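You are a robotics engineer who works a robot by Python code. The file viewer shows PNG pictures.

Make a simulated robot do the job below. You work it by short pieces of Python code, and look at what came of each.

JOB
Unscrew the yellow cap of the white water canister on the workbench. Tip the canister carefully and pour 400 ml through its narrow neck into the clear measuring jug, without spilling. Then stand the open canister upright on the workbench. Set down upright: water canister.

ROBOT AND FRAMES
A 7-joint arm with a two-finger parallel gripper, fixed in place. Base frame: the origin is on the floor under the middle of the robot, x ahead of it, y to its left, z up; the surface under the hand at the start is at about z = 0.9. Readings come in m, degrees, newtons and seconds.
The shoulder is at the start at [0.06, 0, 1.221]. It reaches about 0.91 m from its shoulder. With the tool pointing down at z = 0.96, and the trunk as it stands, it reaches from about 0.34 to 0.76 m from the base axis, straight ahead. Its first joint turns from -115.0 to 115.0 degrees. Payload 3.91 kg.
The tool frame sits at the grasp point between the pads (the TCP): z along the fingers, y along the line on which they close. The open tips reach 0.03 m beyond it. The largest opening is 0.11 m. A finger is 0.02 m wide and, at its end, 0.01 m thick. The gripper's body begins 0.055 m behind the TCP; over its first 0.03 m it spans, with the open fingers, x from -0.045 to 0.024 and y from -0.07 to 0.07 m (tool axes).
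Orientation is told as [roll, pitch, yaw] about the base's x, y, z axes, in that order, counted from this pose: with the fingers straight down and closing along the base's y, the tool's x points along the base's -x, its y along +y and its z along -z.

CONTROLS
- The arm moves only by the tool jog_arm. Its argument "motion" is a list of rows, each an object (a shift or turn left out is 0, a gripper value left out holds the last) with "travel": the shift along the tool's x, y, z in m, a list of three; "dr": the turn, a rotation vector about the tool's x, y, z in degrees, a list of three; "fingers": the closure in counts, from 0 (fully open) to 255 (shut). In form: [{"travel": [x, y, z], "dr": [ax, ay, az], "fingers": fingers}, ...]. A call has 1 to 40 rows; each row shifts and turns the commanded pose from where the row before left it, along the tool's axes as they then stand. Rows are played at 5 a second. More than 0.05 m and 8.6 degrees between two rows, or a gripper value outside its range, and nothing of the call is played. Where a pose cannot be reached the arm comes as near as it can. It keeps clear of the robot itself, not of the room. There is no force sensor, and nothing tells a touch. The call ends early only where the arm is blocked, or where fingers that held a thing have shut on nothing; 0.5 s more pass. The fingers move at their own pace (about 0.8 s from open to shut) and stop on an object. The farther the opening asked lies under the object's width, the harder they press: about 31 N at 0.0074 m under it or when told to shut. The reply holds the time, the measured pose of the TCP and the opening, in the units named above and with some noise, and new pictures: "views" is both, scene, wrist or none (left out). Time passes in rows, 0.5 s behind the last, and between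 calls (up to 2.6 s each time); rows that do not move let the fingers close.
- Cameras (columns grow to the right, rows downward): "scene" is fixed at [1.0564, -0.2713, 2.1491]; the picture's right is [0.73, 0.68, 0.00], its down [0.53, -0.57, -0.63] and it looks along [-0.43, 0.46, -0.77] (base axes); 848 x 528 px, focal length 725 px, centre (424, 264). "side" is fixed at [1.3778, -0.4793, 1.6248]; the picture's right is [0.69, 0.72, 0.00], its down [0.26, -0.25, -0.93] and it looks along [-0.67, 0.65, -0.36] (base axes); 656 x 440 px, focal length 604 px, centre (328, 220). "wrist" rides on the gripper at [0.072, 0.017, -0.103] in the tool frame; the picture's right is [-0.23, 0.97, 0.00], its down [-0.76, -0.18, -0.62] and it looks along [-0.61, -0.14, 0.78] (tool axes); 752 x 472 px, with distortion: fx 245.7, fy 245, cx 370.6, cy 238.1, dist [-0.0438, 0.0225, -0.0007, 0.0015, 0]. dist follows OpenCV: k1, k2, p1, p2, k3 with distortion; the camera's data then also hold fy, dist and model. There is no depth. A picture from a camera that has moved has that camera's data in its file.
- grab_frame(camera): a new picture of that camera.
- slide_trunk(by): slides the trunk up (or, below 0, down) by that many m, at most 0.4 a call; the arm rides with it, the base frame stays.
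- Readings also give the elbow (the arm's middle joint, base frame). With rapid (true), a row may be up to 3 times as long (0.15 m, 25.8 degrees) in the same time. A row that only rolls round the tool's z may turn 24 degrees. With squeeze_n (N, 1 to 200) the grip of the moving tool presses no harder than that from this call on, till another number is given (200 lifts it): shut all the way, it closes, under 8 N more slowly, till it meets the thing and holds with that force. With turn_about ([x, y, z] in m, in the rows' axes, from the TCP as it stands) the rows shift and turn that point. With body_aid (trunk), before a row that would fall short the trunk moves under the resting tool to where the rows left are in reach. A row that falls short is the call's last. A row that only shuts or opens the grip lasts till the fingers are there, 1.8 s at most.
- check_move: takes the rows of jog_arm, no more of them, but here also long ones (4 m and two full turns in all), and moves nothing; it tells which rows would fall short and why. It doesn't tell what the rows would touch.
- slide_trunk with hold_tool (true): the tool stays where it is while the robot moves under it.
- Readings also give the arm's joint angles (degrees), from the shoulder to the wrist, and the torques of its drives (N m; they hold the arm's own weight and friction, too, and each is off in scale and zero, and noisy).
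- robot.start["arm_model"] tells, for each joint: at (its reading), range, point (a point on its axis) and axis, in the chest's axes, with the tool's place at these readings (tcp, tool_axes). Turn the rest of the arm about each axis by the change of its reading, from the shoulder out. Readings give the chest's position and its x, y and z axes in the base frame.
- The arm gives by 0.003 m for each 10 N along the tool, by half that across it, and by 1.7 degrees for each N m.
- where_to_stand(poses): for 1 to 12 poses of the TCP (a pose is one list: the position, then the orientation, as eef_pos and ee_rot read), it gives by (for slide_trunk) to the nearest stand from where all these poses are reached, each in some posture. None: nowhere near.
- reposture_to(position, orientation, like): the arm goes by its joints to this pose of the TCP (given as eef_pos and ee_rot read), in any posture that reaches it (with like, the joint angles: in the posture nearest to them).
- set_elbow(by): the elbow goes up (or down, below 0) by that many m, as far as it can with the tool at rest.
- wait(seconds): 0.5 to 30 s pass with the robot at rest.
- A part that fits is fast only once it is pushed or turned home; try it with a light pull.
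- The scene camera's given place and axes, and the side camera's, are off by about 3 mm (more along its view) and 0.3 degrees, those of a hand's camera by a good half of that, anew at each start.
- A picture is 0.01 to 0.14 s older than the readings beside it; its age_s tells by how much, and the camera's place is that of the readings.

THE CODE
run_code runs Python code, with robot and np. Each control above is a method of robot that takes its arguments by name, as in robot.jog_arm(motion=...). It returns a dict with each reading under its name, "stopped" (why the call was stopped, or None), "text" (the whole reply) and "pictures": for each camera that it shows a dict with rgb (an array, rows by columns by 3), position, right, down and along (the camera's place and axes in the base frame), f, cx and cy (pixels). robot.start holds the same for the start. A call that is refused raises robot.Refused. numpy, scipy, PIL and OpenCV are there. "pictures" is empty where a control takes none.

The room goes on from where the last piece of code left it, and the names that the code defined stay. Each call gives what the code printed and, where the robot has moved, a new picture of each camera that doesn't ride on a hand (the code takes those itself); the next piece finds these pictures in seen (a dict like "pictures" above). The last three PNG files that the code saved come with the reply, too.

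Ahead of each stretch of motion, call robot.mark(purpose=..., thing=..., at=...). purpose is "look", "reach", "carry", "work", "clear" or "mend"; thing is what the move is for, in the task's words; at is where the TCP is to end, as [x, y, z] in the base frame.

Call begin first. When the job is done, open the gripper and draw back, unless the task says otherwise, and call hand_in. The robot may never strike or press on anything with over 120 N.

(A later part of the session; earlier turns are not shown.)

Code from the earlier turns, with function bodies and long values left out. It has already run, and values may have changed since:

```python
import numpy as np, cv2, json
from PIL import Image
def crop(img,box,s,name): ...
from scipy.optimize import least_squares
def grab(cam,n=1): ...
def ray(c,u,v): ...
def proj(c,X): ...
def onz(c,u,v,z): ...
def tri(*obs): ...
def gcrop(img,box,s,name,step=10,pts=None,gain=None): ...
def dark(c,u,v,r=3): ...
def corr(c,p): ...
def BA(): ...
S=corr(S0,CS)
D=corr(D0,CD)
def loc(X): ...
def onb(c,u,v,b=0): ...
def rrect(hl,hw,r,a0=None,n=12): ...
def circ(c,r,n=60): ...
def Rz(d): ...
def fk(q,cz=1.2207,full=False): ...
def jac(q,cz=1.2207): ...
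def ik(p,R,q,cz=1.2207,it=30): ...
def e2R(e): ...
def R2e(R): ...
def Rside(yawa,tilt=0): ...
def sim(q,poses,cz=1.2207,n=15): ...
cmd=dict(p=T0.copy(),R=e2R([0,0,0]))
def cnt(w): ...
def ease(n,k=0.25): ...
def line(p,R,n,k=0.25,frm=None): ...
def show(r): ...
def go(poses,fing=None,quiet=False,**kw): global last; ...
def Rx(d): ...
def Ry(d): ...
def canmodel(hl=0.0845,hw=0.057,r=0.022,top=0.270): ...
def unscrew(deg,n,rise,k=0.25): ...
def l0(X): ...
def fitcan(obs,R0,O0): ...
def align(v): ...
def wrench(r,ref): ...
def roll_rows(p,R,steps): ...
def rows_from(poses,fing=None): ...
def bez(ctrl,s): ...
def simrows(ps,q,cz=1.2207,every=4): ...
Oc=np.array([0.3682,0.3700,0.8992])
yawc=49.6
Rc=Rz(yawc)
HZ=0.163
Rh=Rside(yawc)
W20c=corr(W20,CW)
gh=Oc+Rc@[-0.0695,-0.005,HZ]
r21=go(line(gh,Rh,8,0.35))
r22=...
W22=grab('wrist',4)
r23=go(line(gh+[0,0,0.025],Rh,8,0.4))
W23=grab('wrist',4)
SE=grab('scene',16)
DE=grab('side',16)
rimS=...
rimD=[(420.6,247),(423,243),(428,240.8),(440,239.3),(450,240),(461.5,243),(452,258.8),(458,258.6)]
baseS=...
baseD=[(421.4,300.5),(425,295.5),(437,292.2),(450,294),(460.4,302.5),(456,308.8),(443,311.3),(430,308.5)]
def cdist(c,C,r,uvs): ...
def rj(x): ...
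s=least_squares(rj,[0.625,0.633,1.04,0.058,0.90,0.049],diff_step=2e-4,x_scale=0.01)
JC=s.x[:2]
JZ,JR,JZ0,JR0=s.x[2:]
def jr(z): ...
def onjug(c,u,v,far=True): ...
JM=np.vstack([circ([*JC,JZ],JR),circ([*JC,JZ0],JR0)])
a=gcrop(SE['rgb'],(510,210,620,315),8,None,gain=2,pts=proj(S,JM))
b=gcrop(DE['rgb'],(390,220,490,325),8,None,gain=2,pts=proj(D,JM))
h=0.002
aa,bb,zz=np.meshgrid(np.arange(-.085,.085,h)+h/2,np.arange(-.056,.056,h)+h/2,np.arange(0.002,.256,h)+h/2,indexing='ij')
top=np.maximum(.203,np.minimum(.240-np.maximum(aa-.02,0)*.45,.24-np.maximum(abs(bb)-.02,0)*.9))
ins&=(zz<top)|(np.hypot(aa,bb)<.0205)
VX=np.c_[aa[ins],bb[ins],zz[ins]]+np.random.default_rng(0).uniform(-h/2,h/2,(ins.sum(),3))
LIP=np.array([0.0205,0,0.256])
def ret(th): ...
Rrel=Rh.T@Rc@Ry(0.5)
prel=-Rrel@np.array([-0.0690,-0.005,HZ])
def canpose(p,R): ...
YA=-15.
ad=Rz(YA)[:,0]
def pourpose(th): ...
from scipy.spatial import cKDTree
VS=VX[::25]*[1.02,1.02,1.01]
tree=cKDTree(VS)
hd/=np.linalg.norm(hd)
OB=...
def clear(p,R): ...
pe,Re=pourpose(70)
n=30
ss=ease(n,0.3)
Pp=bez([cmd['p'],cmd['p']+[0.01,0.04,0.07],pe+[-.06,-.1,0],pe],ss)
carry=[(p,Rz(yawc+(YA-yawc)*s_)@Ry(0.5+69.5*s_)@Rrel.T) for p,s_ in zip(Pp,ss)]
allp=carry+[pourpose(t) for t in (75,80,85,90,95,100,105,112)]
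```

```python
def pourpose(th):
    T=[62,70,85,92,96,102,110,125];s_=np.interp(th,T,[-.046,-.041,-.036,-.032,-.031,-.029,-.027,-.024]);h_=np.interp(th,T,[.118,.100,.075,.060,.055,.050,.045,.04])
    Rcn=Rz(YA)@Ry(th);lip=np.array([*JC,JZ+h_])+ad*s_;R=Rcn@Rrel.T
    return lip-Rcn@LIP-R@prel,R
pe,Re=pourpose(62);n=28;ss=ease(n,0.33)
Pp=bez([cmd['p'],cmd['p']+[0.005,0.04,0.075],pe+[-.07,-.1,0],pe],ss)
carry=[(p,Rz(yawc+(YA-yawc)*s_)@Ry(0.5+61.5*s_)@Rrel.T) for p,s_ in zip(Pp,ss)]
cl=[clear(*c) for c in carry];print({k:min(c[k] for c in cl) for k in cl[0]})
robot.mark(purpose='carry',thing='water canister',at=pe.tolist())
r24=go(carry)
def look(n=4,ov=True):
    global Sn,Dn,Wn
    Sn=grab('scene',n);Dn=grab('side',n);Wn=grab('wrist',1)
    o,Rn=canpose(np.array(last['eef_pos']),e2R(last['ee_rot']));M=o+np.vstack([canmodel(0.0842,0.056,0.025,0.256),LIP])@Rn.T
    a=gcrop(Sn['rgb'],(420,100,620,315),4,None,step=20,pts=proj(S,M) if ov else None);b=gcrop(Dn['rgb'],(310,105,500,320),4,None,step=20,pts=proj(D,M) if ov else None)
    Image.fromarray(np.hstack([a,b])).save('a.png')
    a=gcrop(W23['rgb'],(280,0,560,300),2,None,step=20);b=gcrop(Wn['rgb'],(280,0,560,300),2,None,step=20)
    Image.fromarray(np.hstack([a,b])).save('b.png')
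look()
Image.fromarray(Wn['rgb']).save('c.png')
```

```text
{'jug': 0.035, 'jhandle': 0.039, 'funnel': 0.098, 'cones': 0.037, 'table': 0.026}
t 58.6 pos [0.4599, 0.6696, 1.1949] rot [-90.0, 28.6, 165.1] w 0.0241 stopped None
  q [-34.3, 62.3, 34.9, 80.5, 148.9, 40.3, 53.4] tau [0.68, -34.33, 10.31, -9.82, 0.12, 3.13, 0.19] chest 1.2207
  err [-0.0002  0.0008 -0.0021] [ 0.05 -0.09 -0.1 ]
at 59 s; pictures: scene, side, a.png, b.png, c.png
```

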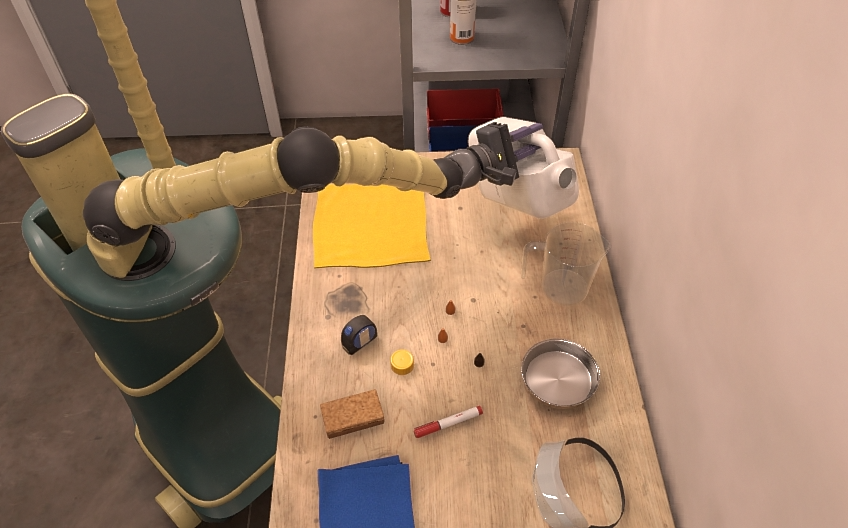

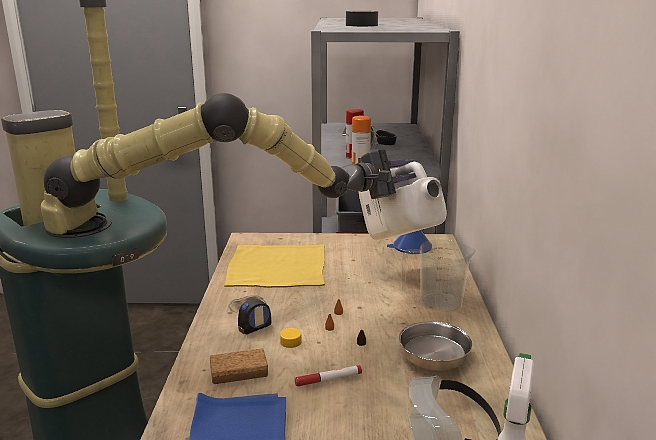

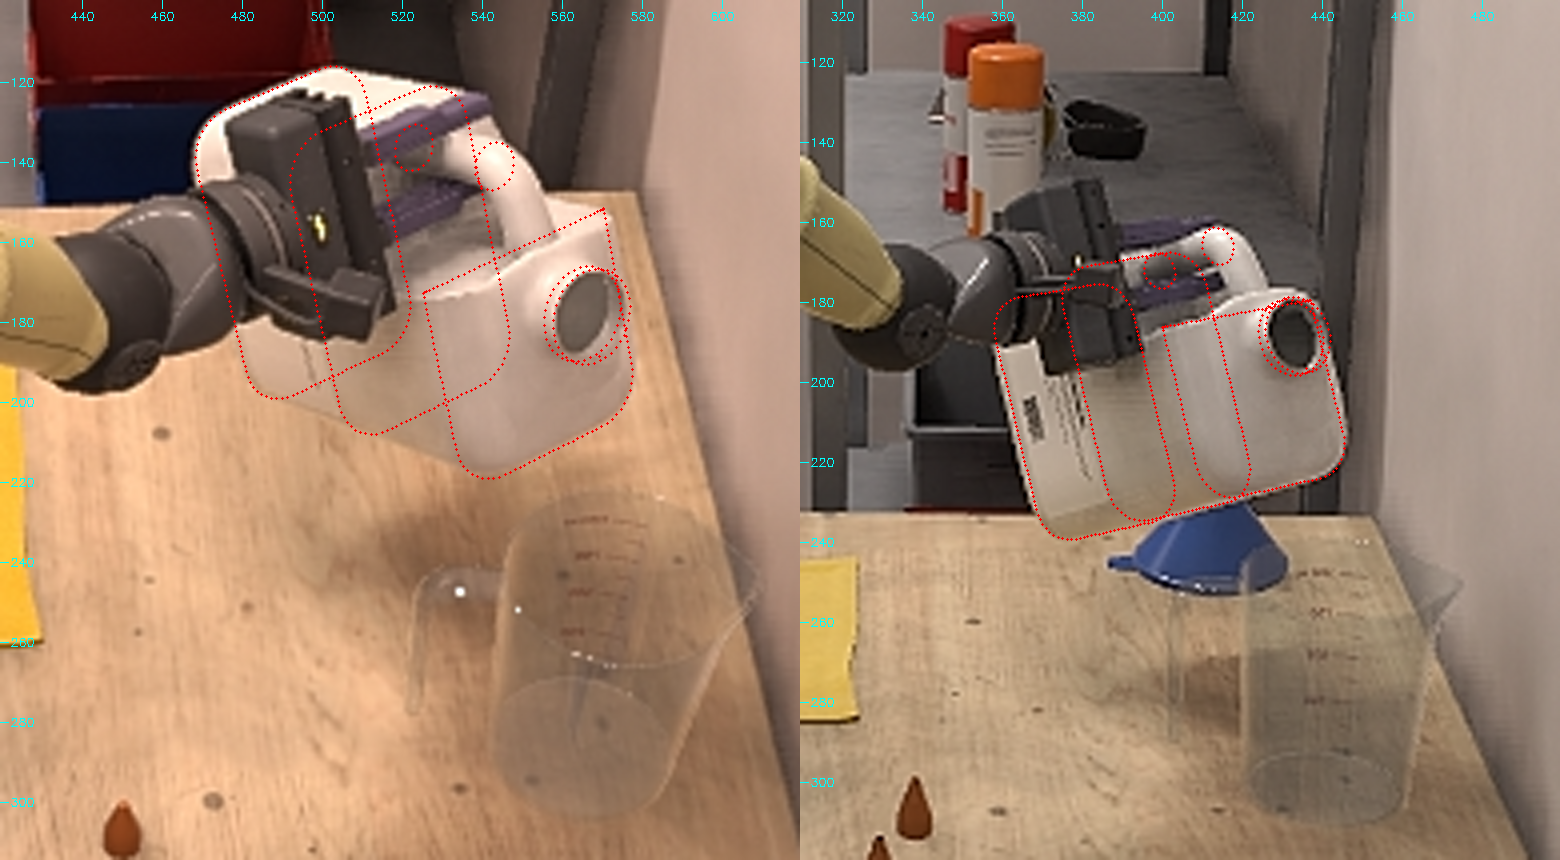

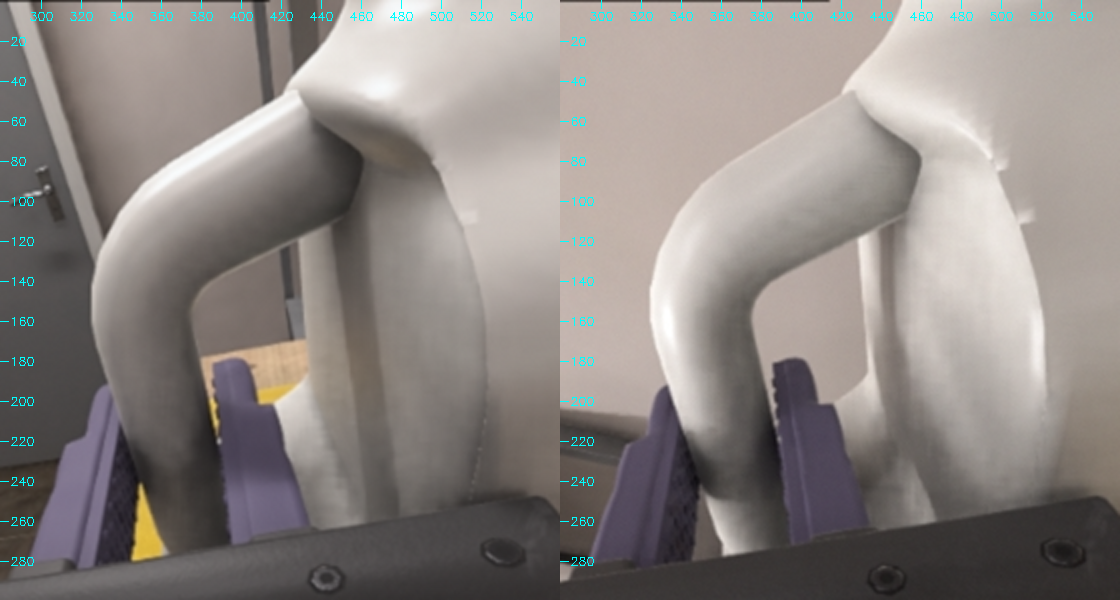

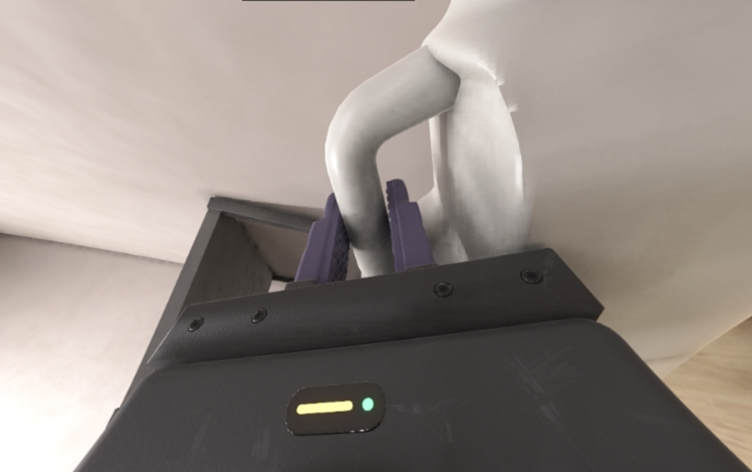

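```python
TH=62.
def tilt(to,n,k=0.35,**kw):
    global TH
    r=go([pourpose(TH+(to-TH)*s) for s in ease(n,k)],**kw);TH=to;return r
def jug(n=6,name='a.png',pts=None,gain=2):
    global Sn,Dn
    Sn=grab('scene',n);Dn=grab('side',n)
    a=gcrop(Sn['f32'],(515,170,620,315),7,None,gain=gain,pts=None if pts is None else proj(S,pts));b=gcrop(Dn['f32'],(390,175,490,320),7,None,gain=gain,pts=None if pts is None else proj(D,pts))
    Image.fromarray(np.hstack([a,b])).save(name)
robot.mark(purpose='work',thing='water canister',at=pourpose(101)[0].tolist())
tilt(79,12)
jug();REF={79:(Sn,Dn)}
```

```text
t 62.0 pos [0.4831, 0.6628, 1.1986] rot [-89.9, 11.3, 165.4] w 0.0241 stopped None
  q [-28.8, 65.7, 43.1, 78.0, 144.3, 35.0, 67.7] tau [1.12, -35.41, 11.94, -8.41, 0.36, 2.95, 0.38] chest 1.2217
  err [ 0.0001  0.0002 -0.0001] [-0.02 -0.39  0.2 ]
at 62 s; pictures: scene, side, a.png
```

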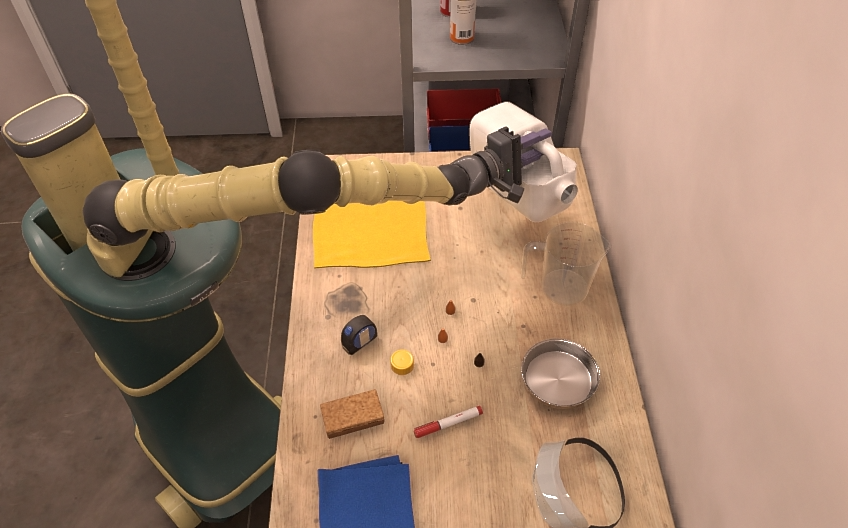

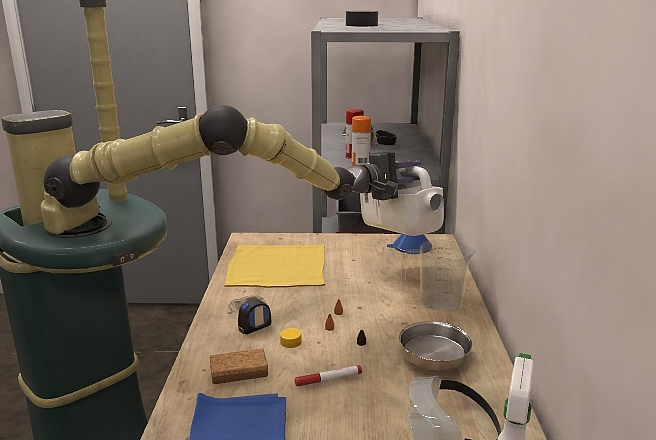

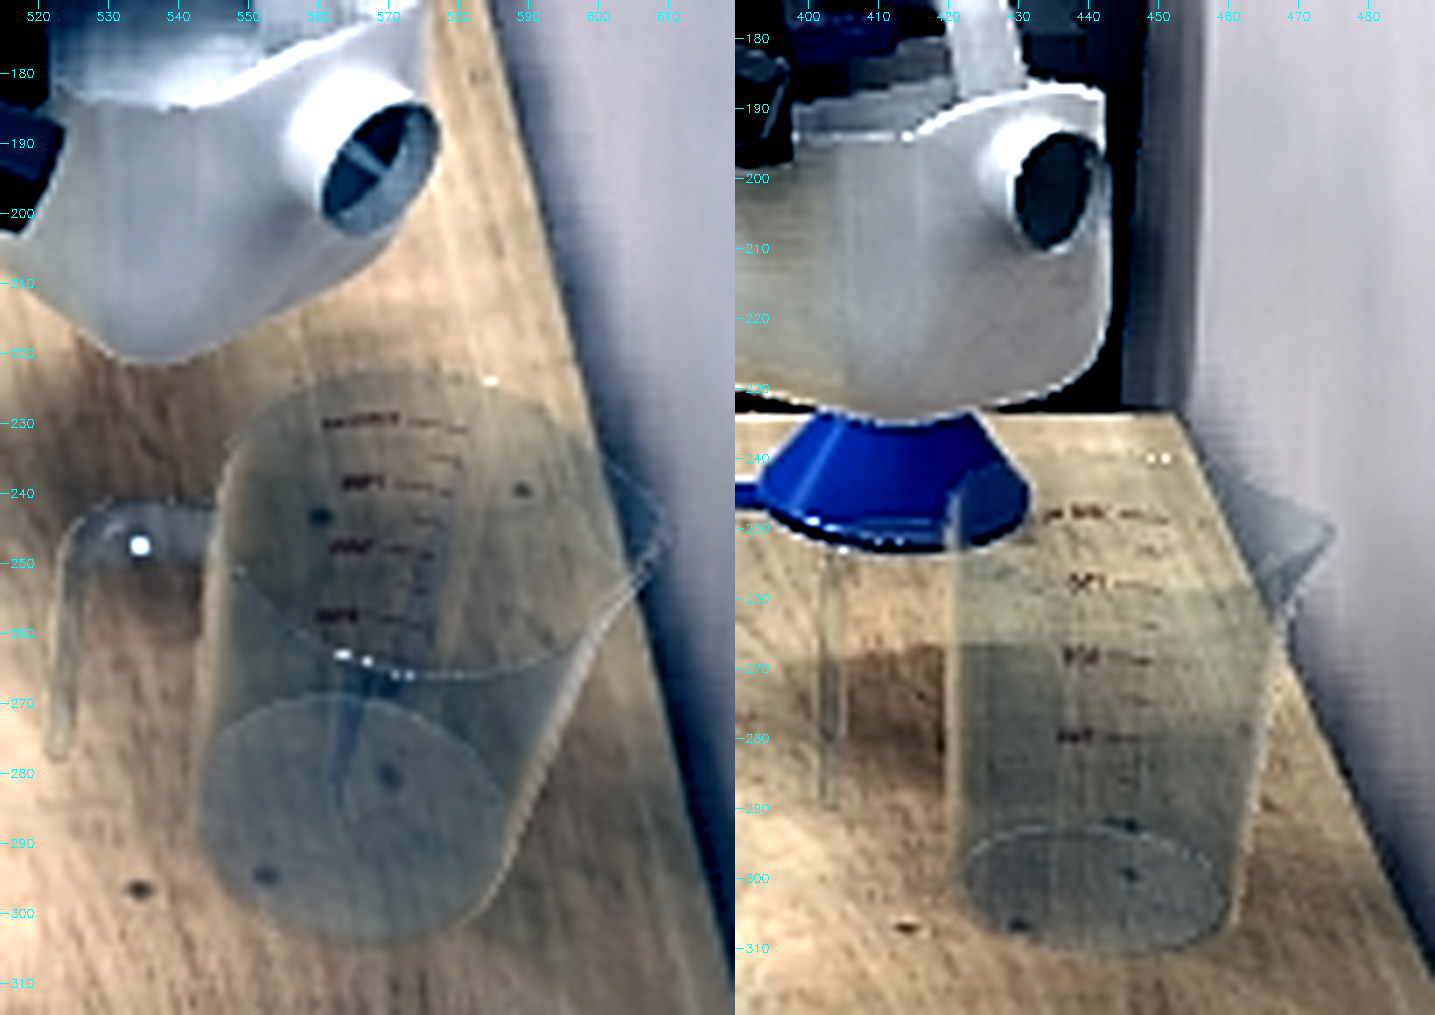

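```python
tilt(84,6)
jug();REF[84]=(Sn,Dn)
```

```text
t 63.6 pos [0.4898, 0.6607, 1.1978] rot [-89.7, 6.4, 165.1] w 0.0241 stopped None
  q [-27.4, 66.7, 45.3, 77.3, 143.5, 33.5, 71.4] tau [0.92, -35.31, 12.13, -8.57, 0.46, 2.98, 0.39] chest 1.2217
  err [-0.0011  0.0002 -0.0018] [-0.29 -0.1   0.1 ]
at 66 s; pictures: scene, side, a.png
```

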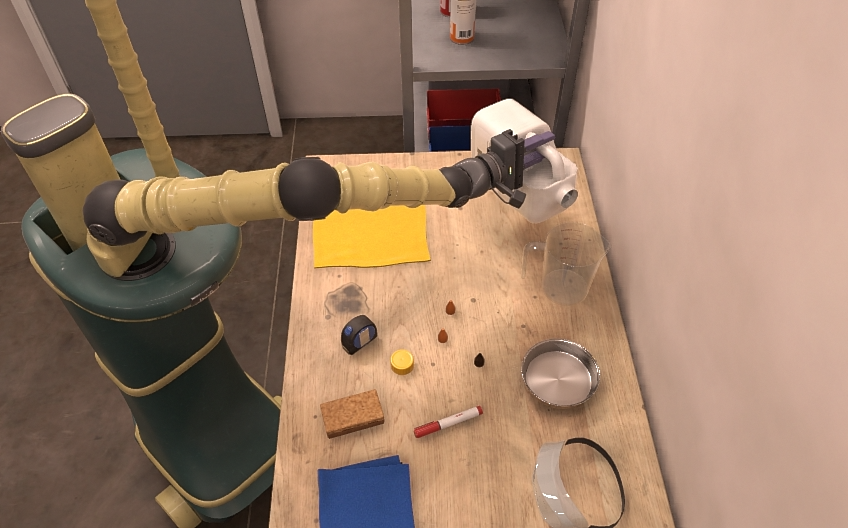

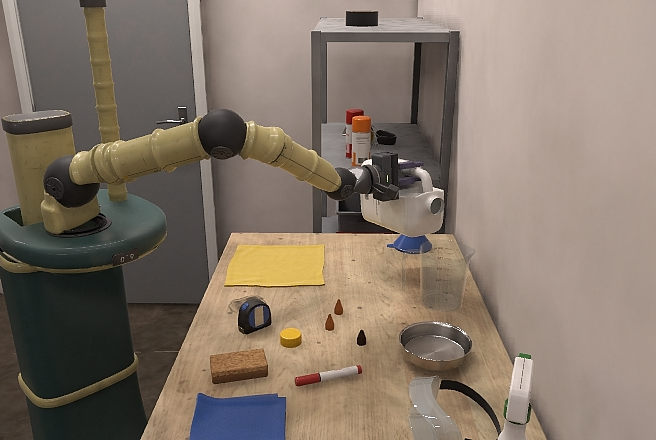

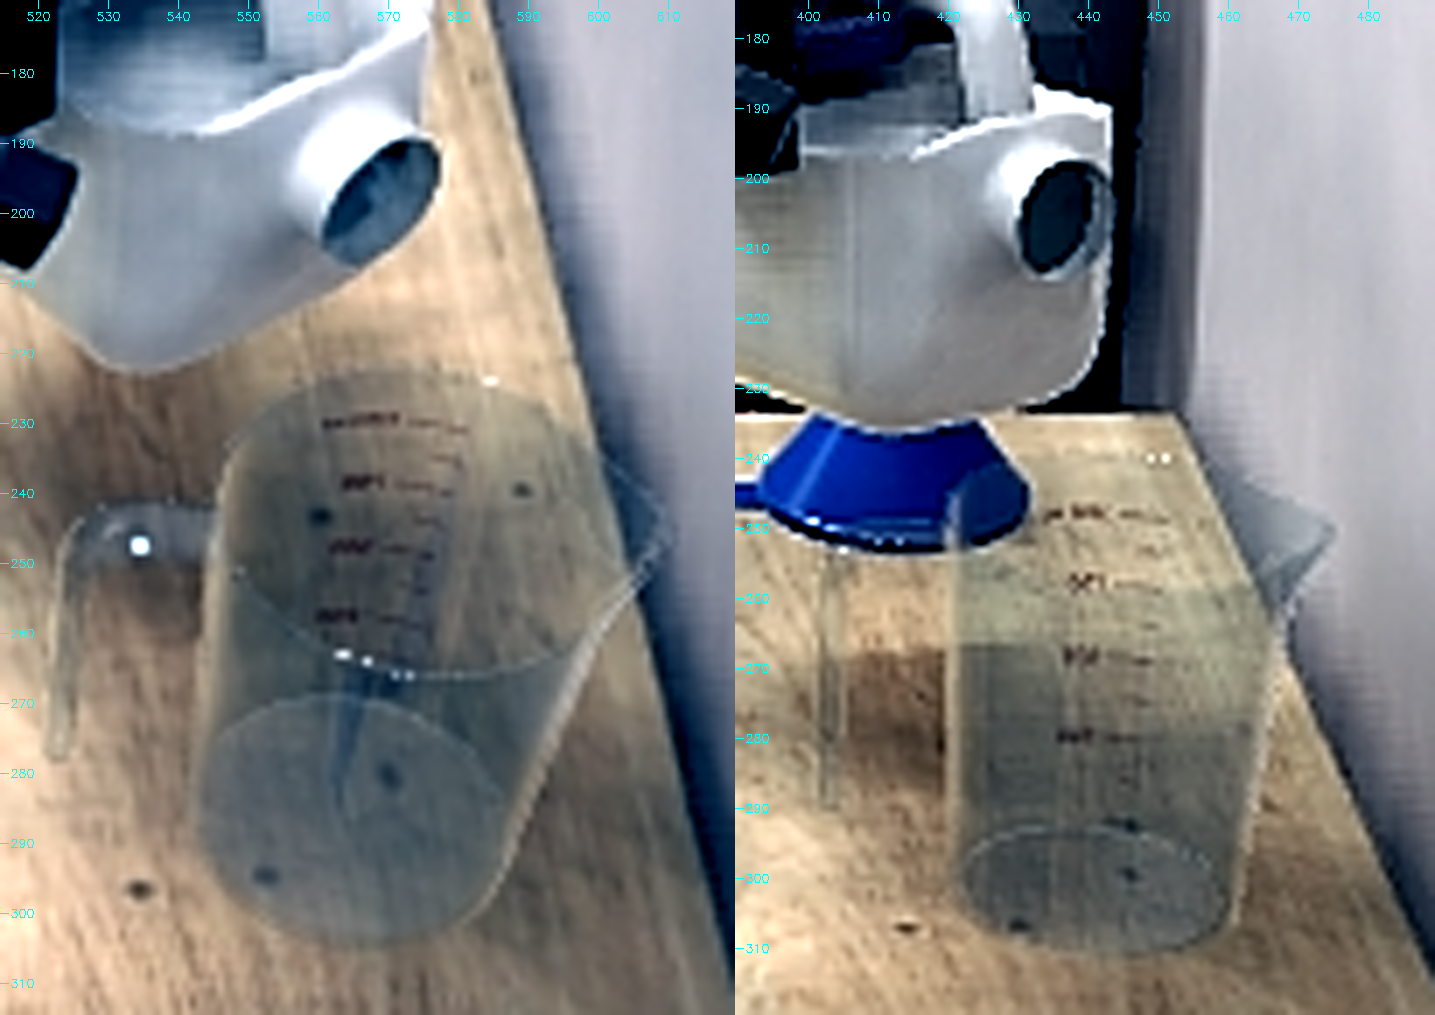

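```python
tilt(88.5,6)
jug(3);REF[88]=(Sn,Dn)
print(robot.grab_frame(camera='side')['taken'])
```

```text
t 67.5 pos [0.4985, 0.6584, 1.1974] rot [-89.9, 1.9, 165.2] w 0.0241 stopped None
  q [-25.9, 68.5, 47.8, 75.7, 141.0, 31.8, 75.6] tau [0.2, -34.31, 12.98, -8.21, 0.35, 2.98, 0.5] chest 1.2217
  err [-0.001   0.0002 -0.0008] [-0.09 -0.2   0.1 ]
at 67 s; pictures: scene, side, a.png
```

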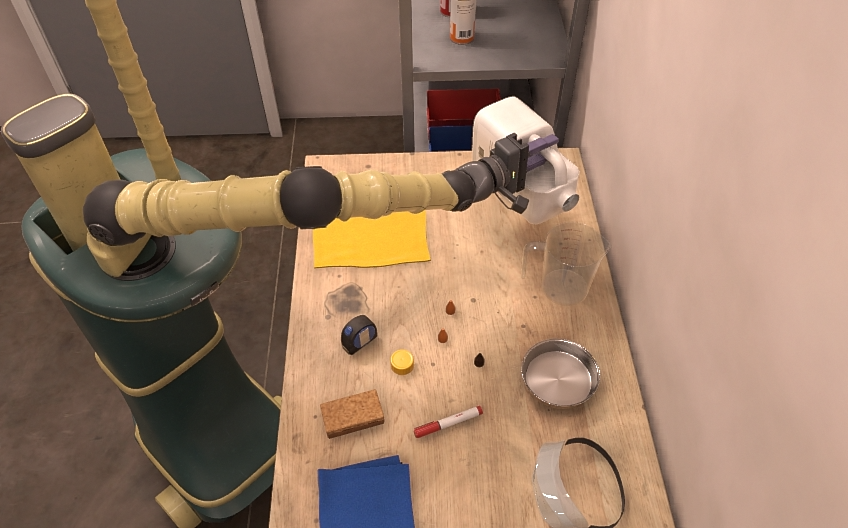

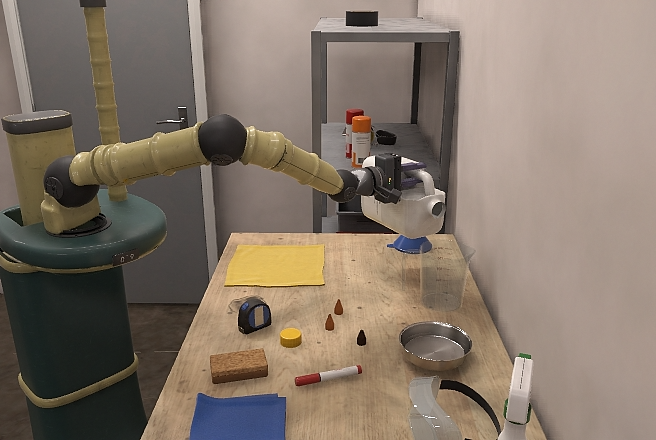

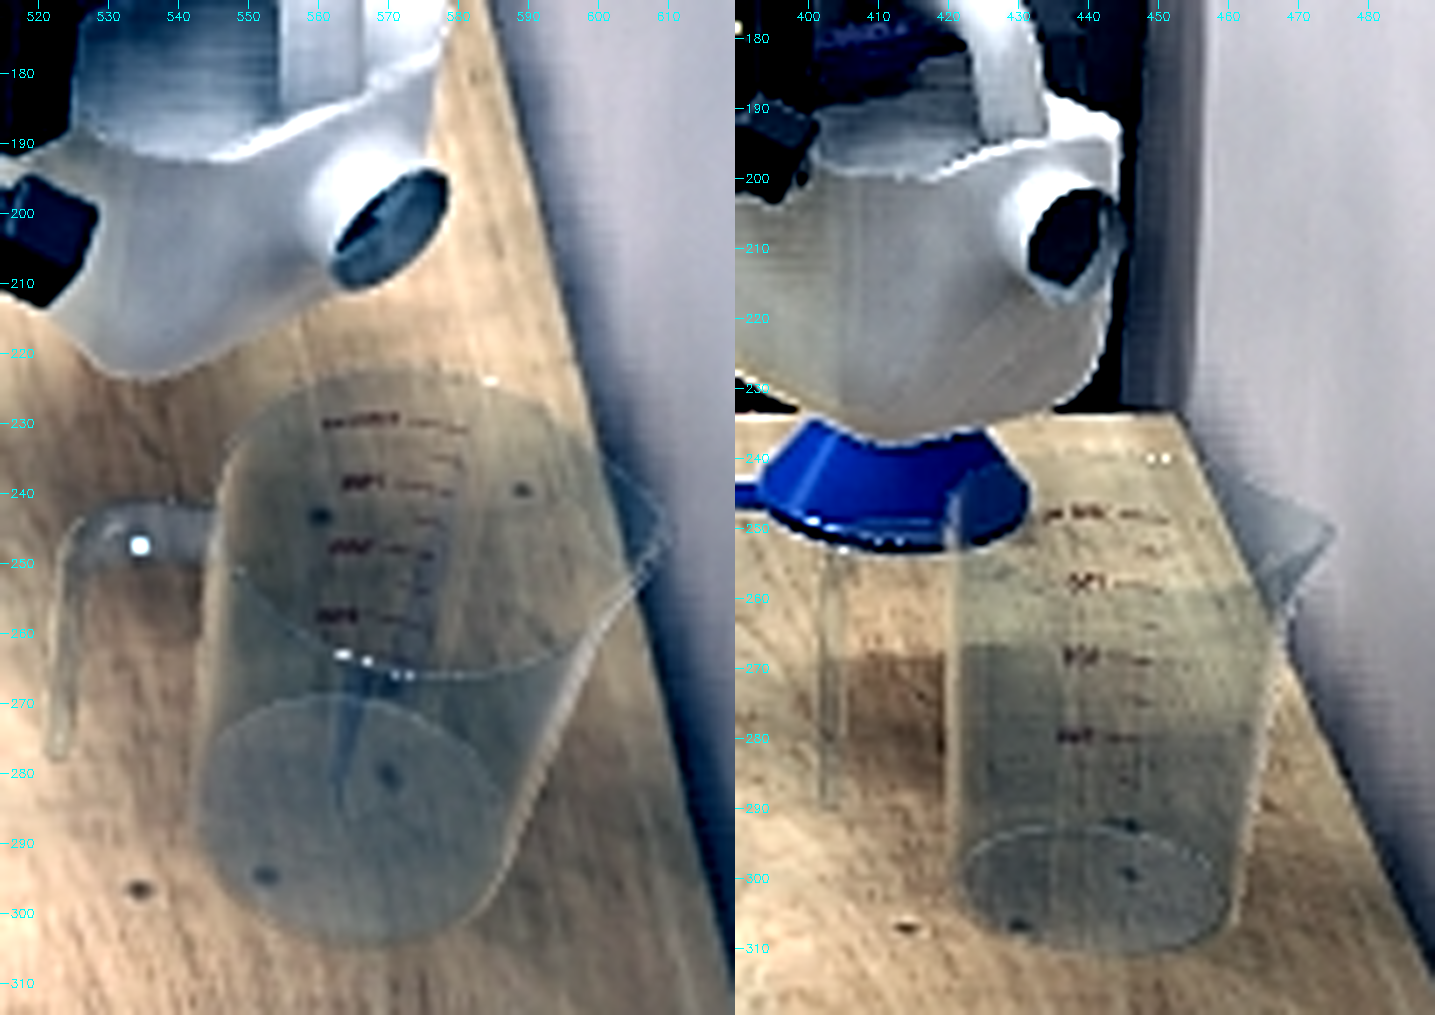

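```python
def diff(refp,name='b.png',g=6,pts=None):
    out=[]
    for c,cc,r0,box in((Sn,S,refp[0],(515,170,620,315)),(Dn,D,refp[1],(390,175,490,320))):
        k=np.median(c['f32'][330:400,300:400]/np.maximum(r0['f32'][330:400,300:400],1),axis=(0,1))
        out.append(gcrop(np.clip(128+g*(c['f32']/k-r0['f32']),0,255),box,7,None,pts=None if pts is None else proj(cc,pts)))
    Image.fromarray(np.hstack(out)).save(name)
tilt(92.5,6)
jug(3);REF[92]=(Sn,Dn);diff(REF[88])
```

```text
t 69.1 pos [0.5081, 0.657, 1.1957] rot [-89.9, -1.9, 165.3] w 0.0241 stopped None
  q [-24.6, 70.0, 50.1, 74.4, 138.7, 30.0, 79.3] tau [0.84, -34.74, 13.51, -7.73, 0.36, 2.92, 0.56] chest 1.2217
  err [ 0.0004  0.001  -0.0008] [-0.11 -0.3  -0.1 ]
at 70 s; pictures: scene, side, a.png, b.png
```

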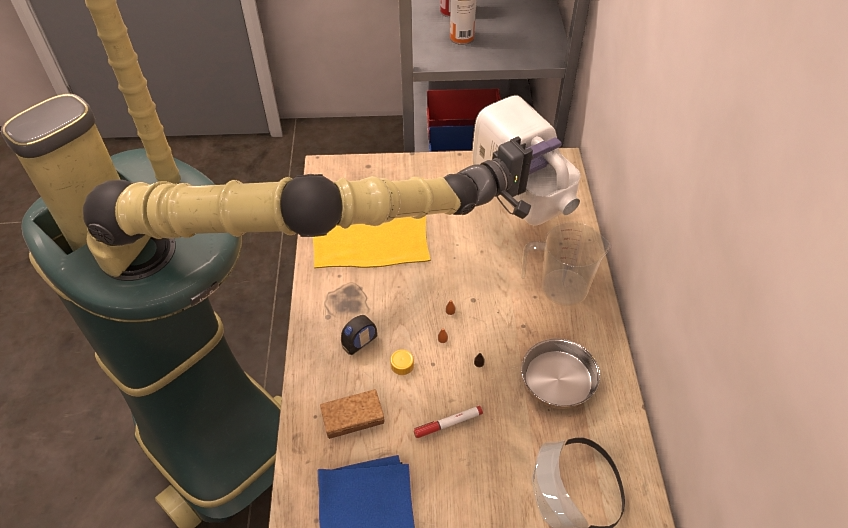

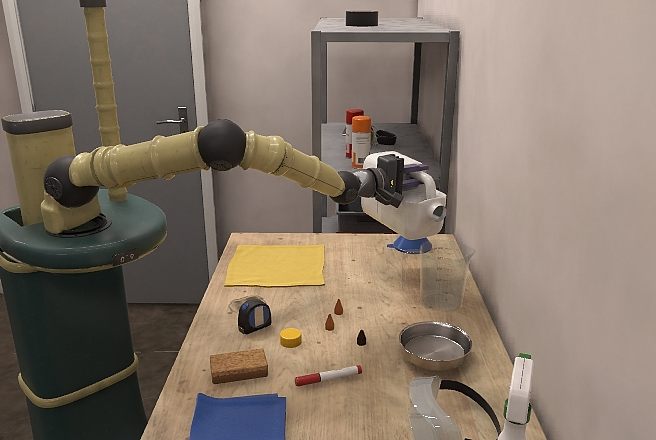

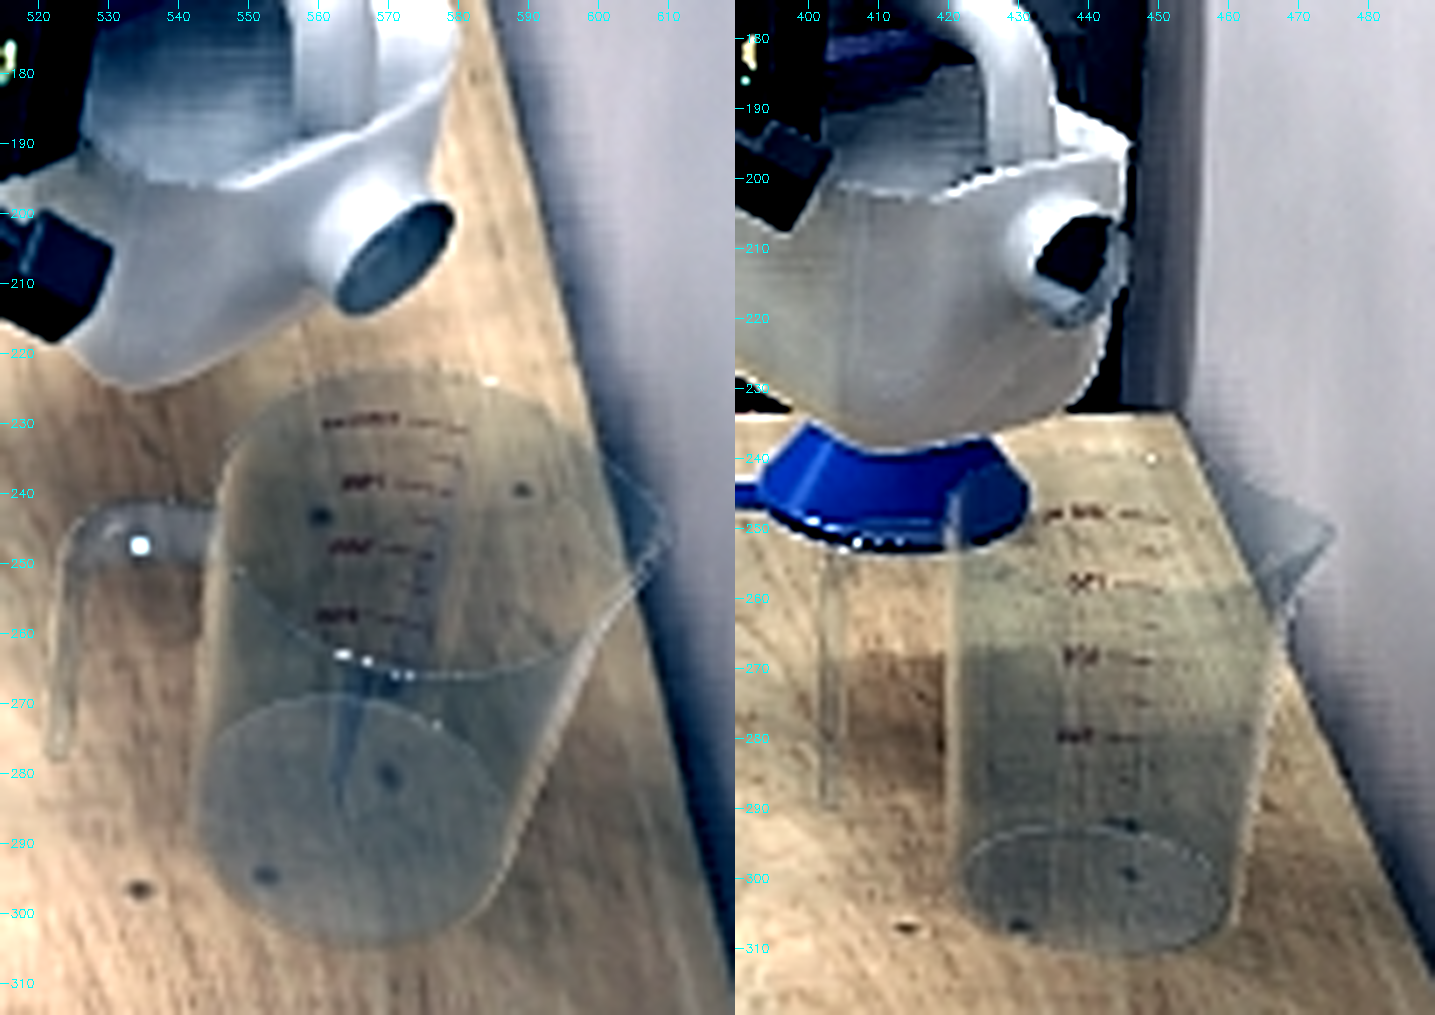

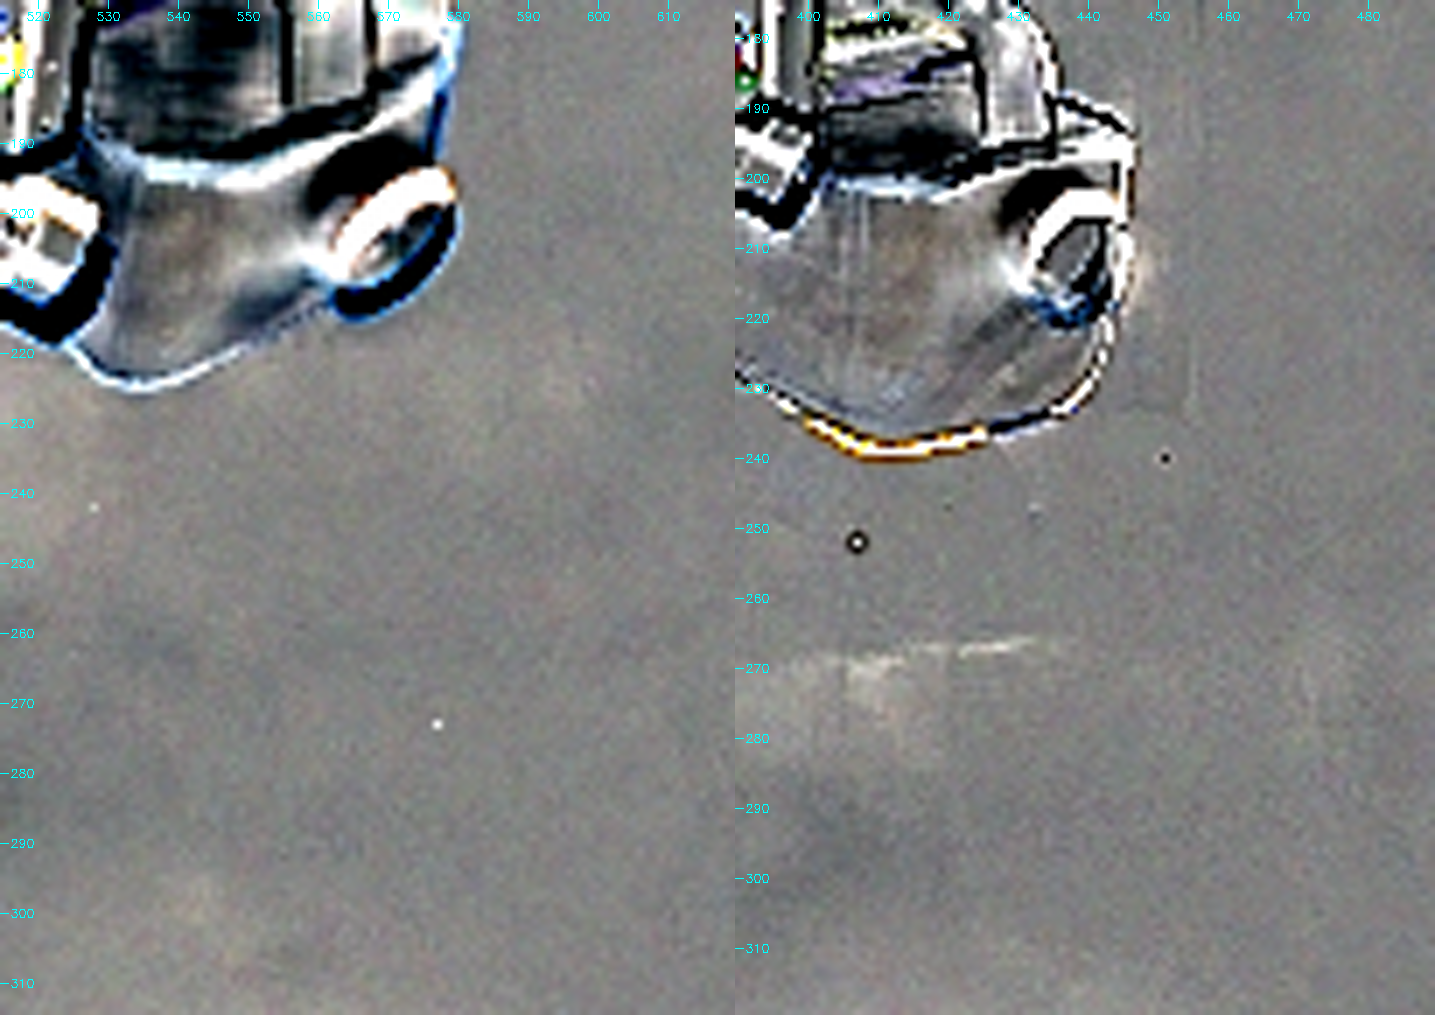

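```python
tilt(95,5)
jug(2);REF[95]=(Sn,Dn);diff(REF[92])
```

```text
t 71.4 pos [0.5113, 0.6549, 1.1955] rot [-89.8, -4.5, 164.8] w 0.0241 stopped None
  q [-24.1, 70.3, 51.0, 74.2, 139.3, 29.4, 80.7] tau [0.32, -34.87, 13.97, -7.19, 0.31, 2.99, 0.53] chest 1.2217
  err [-0.001   0.0001 -0.0016] [-0.18  0.2   0.  ]
at 72 s; pictures: scene, side, a.png, b.png
```

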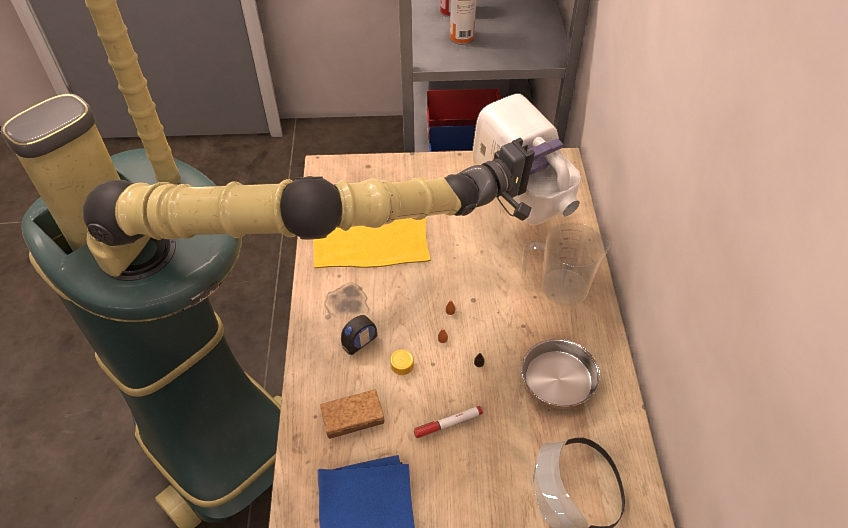

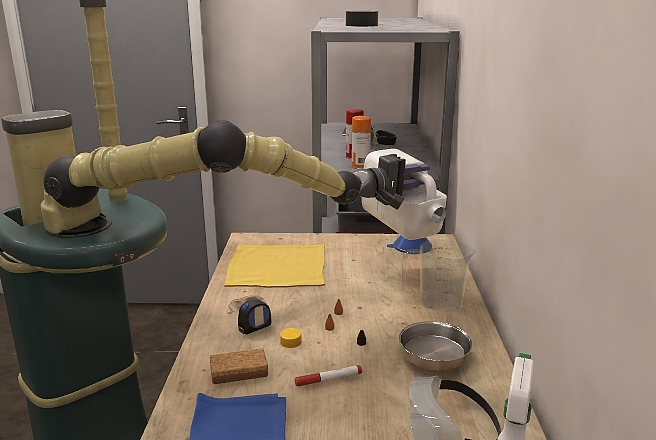

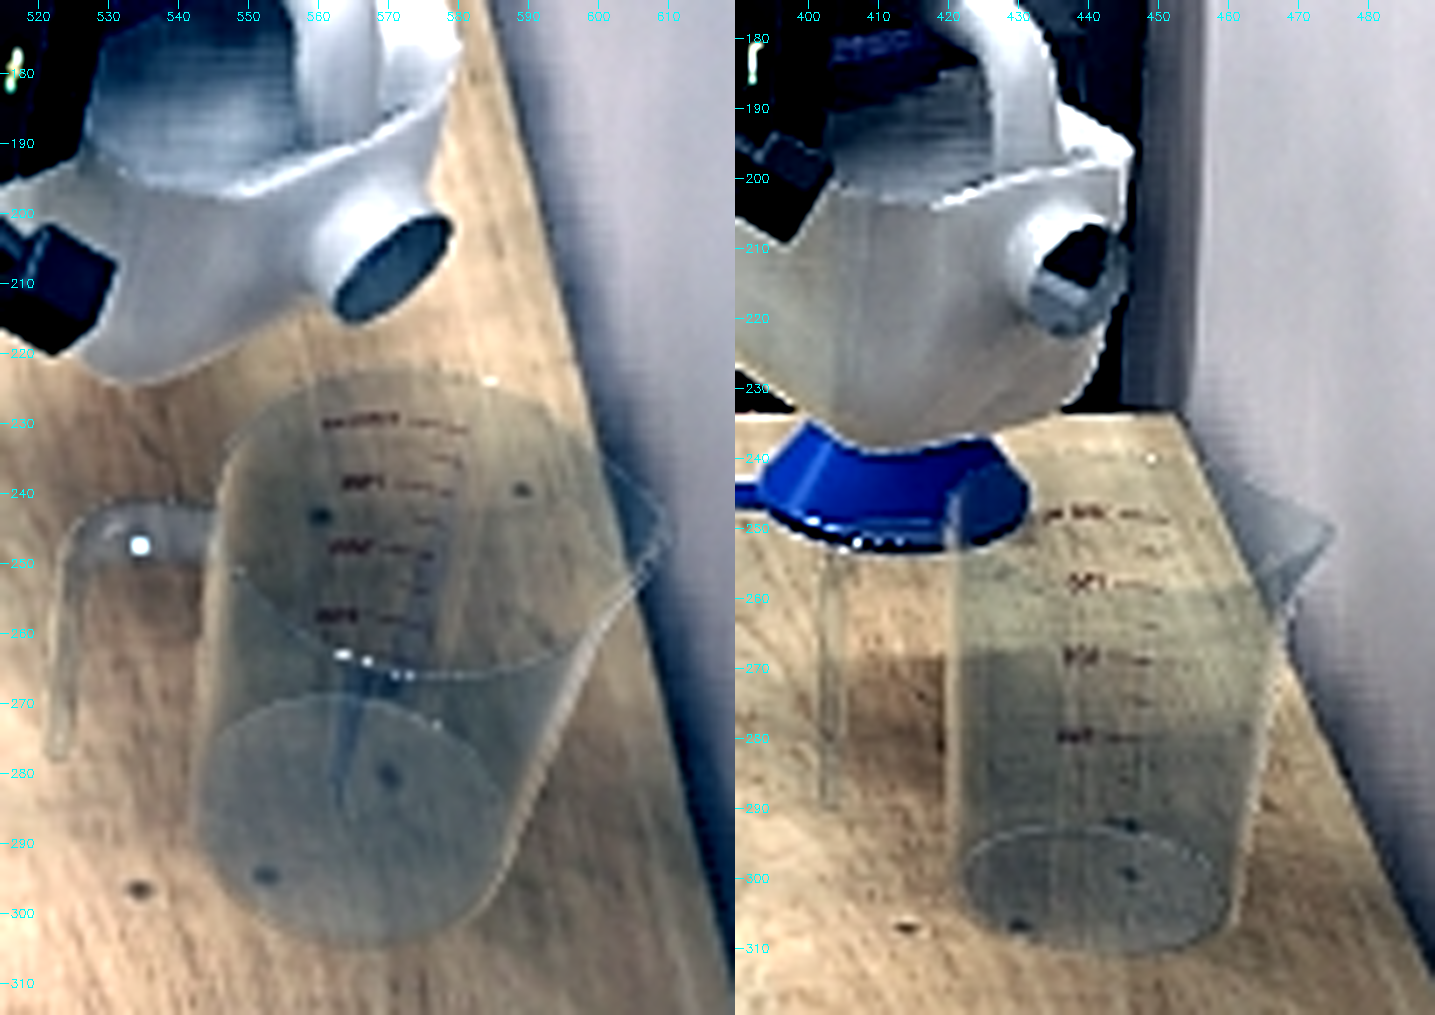

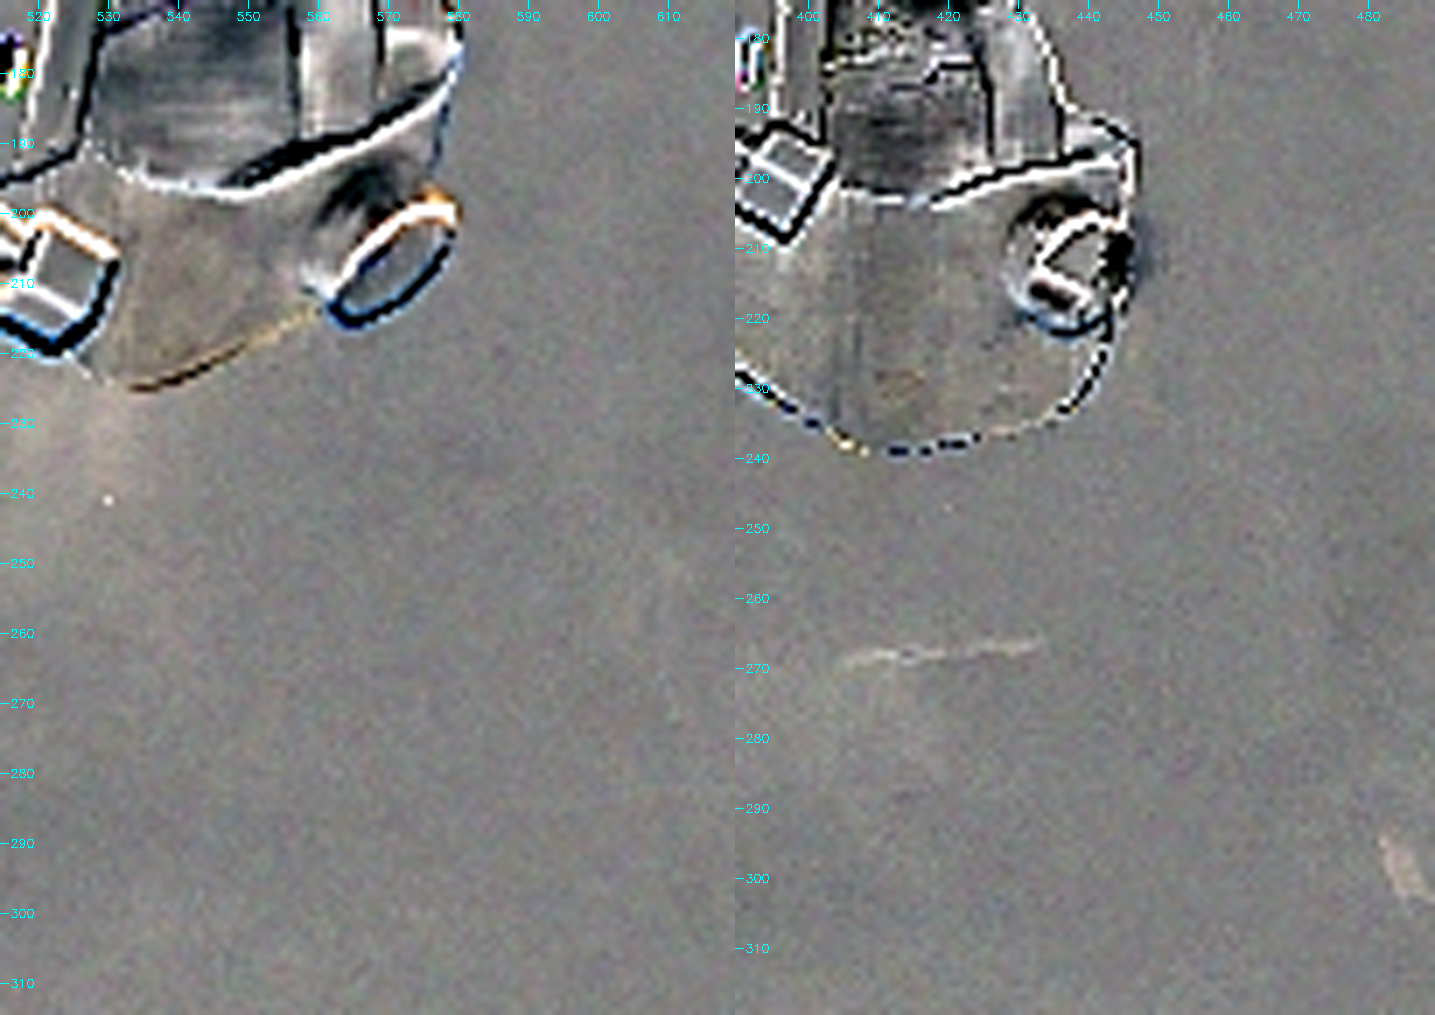

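```python
tilt(97.5,5)
jug(2);REF[97]=(Sn,Dn);diff(REF[95])
```

```text
t 73.9 pos [0.5161, 0.6542, 1.1975] rot [-89.8, -6.8, 164.9] w 0.0241 stopped None
  q [-23.3, 71.1, 52.5, 73.5, 138.0, 28.1, 83.0] tau [0.99, -35.43, 13.57, -7.02, 0.46, 3.05, 0.47] chest 1.2217
  err [-0.0011  0.0007 -0.0008] [-0.19  0.1  -0.2 ]
at 75 s; pictures: scene, side, a.png, b.png
```

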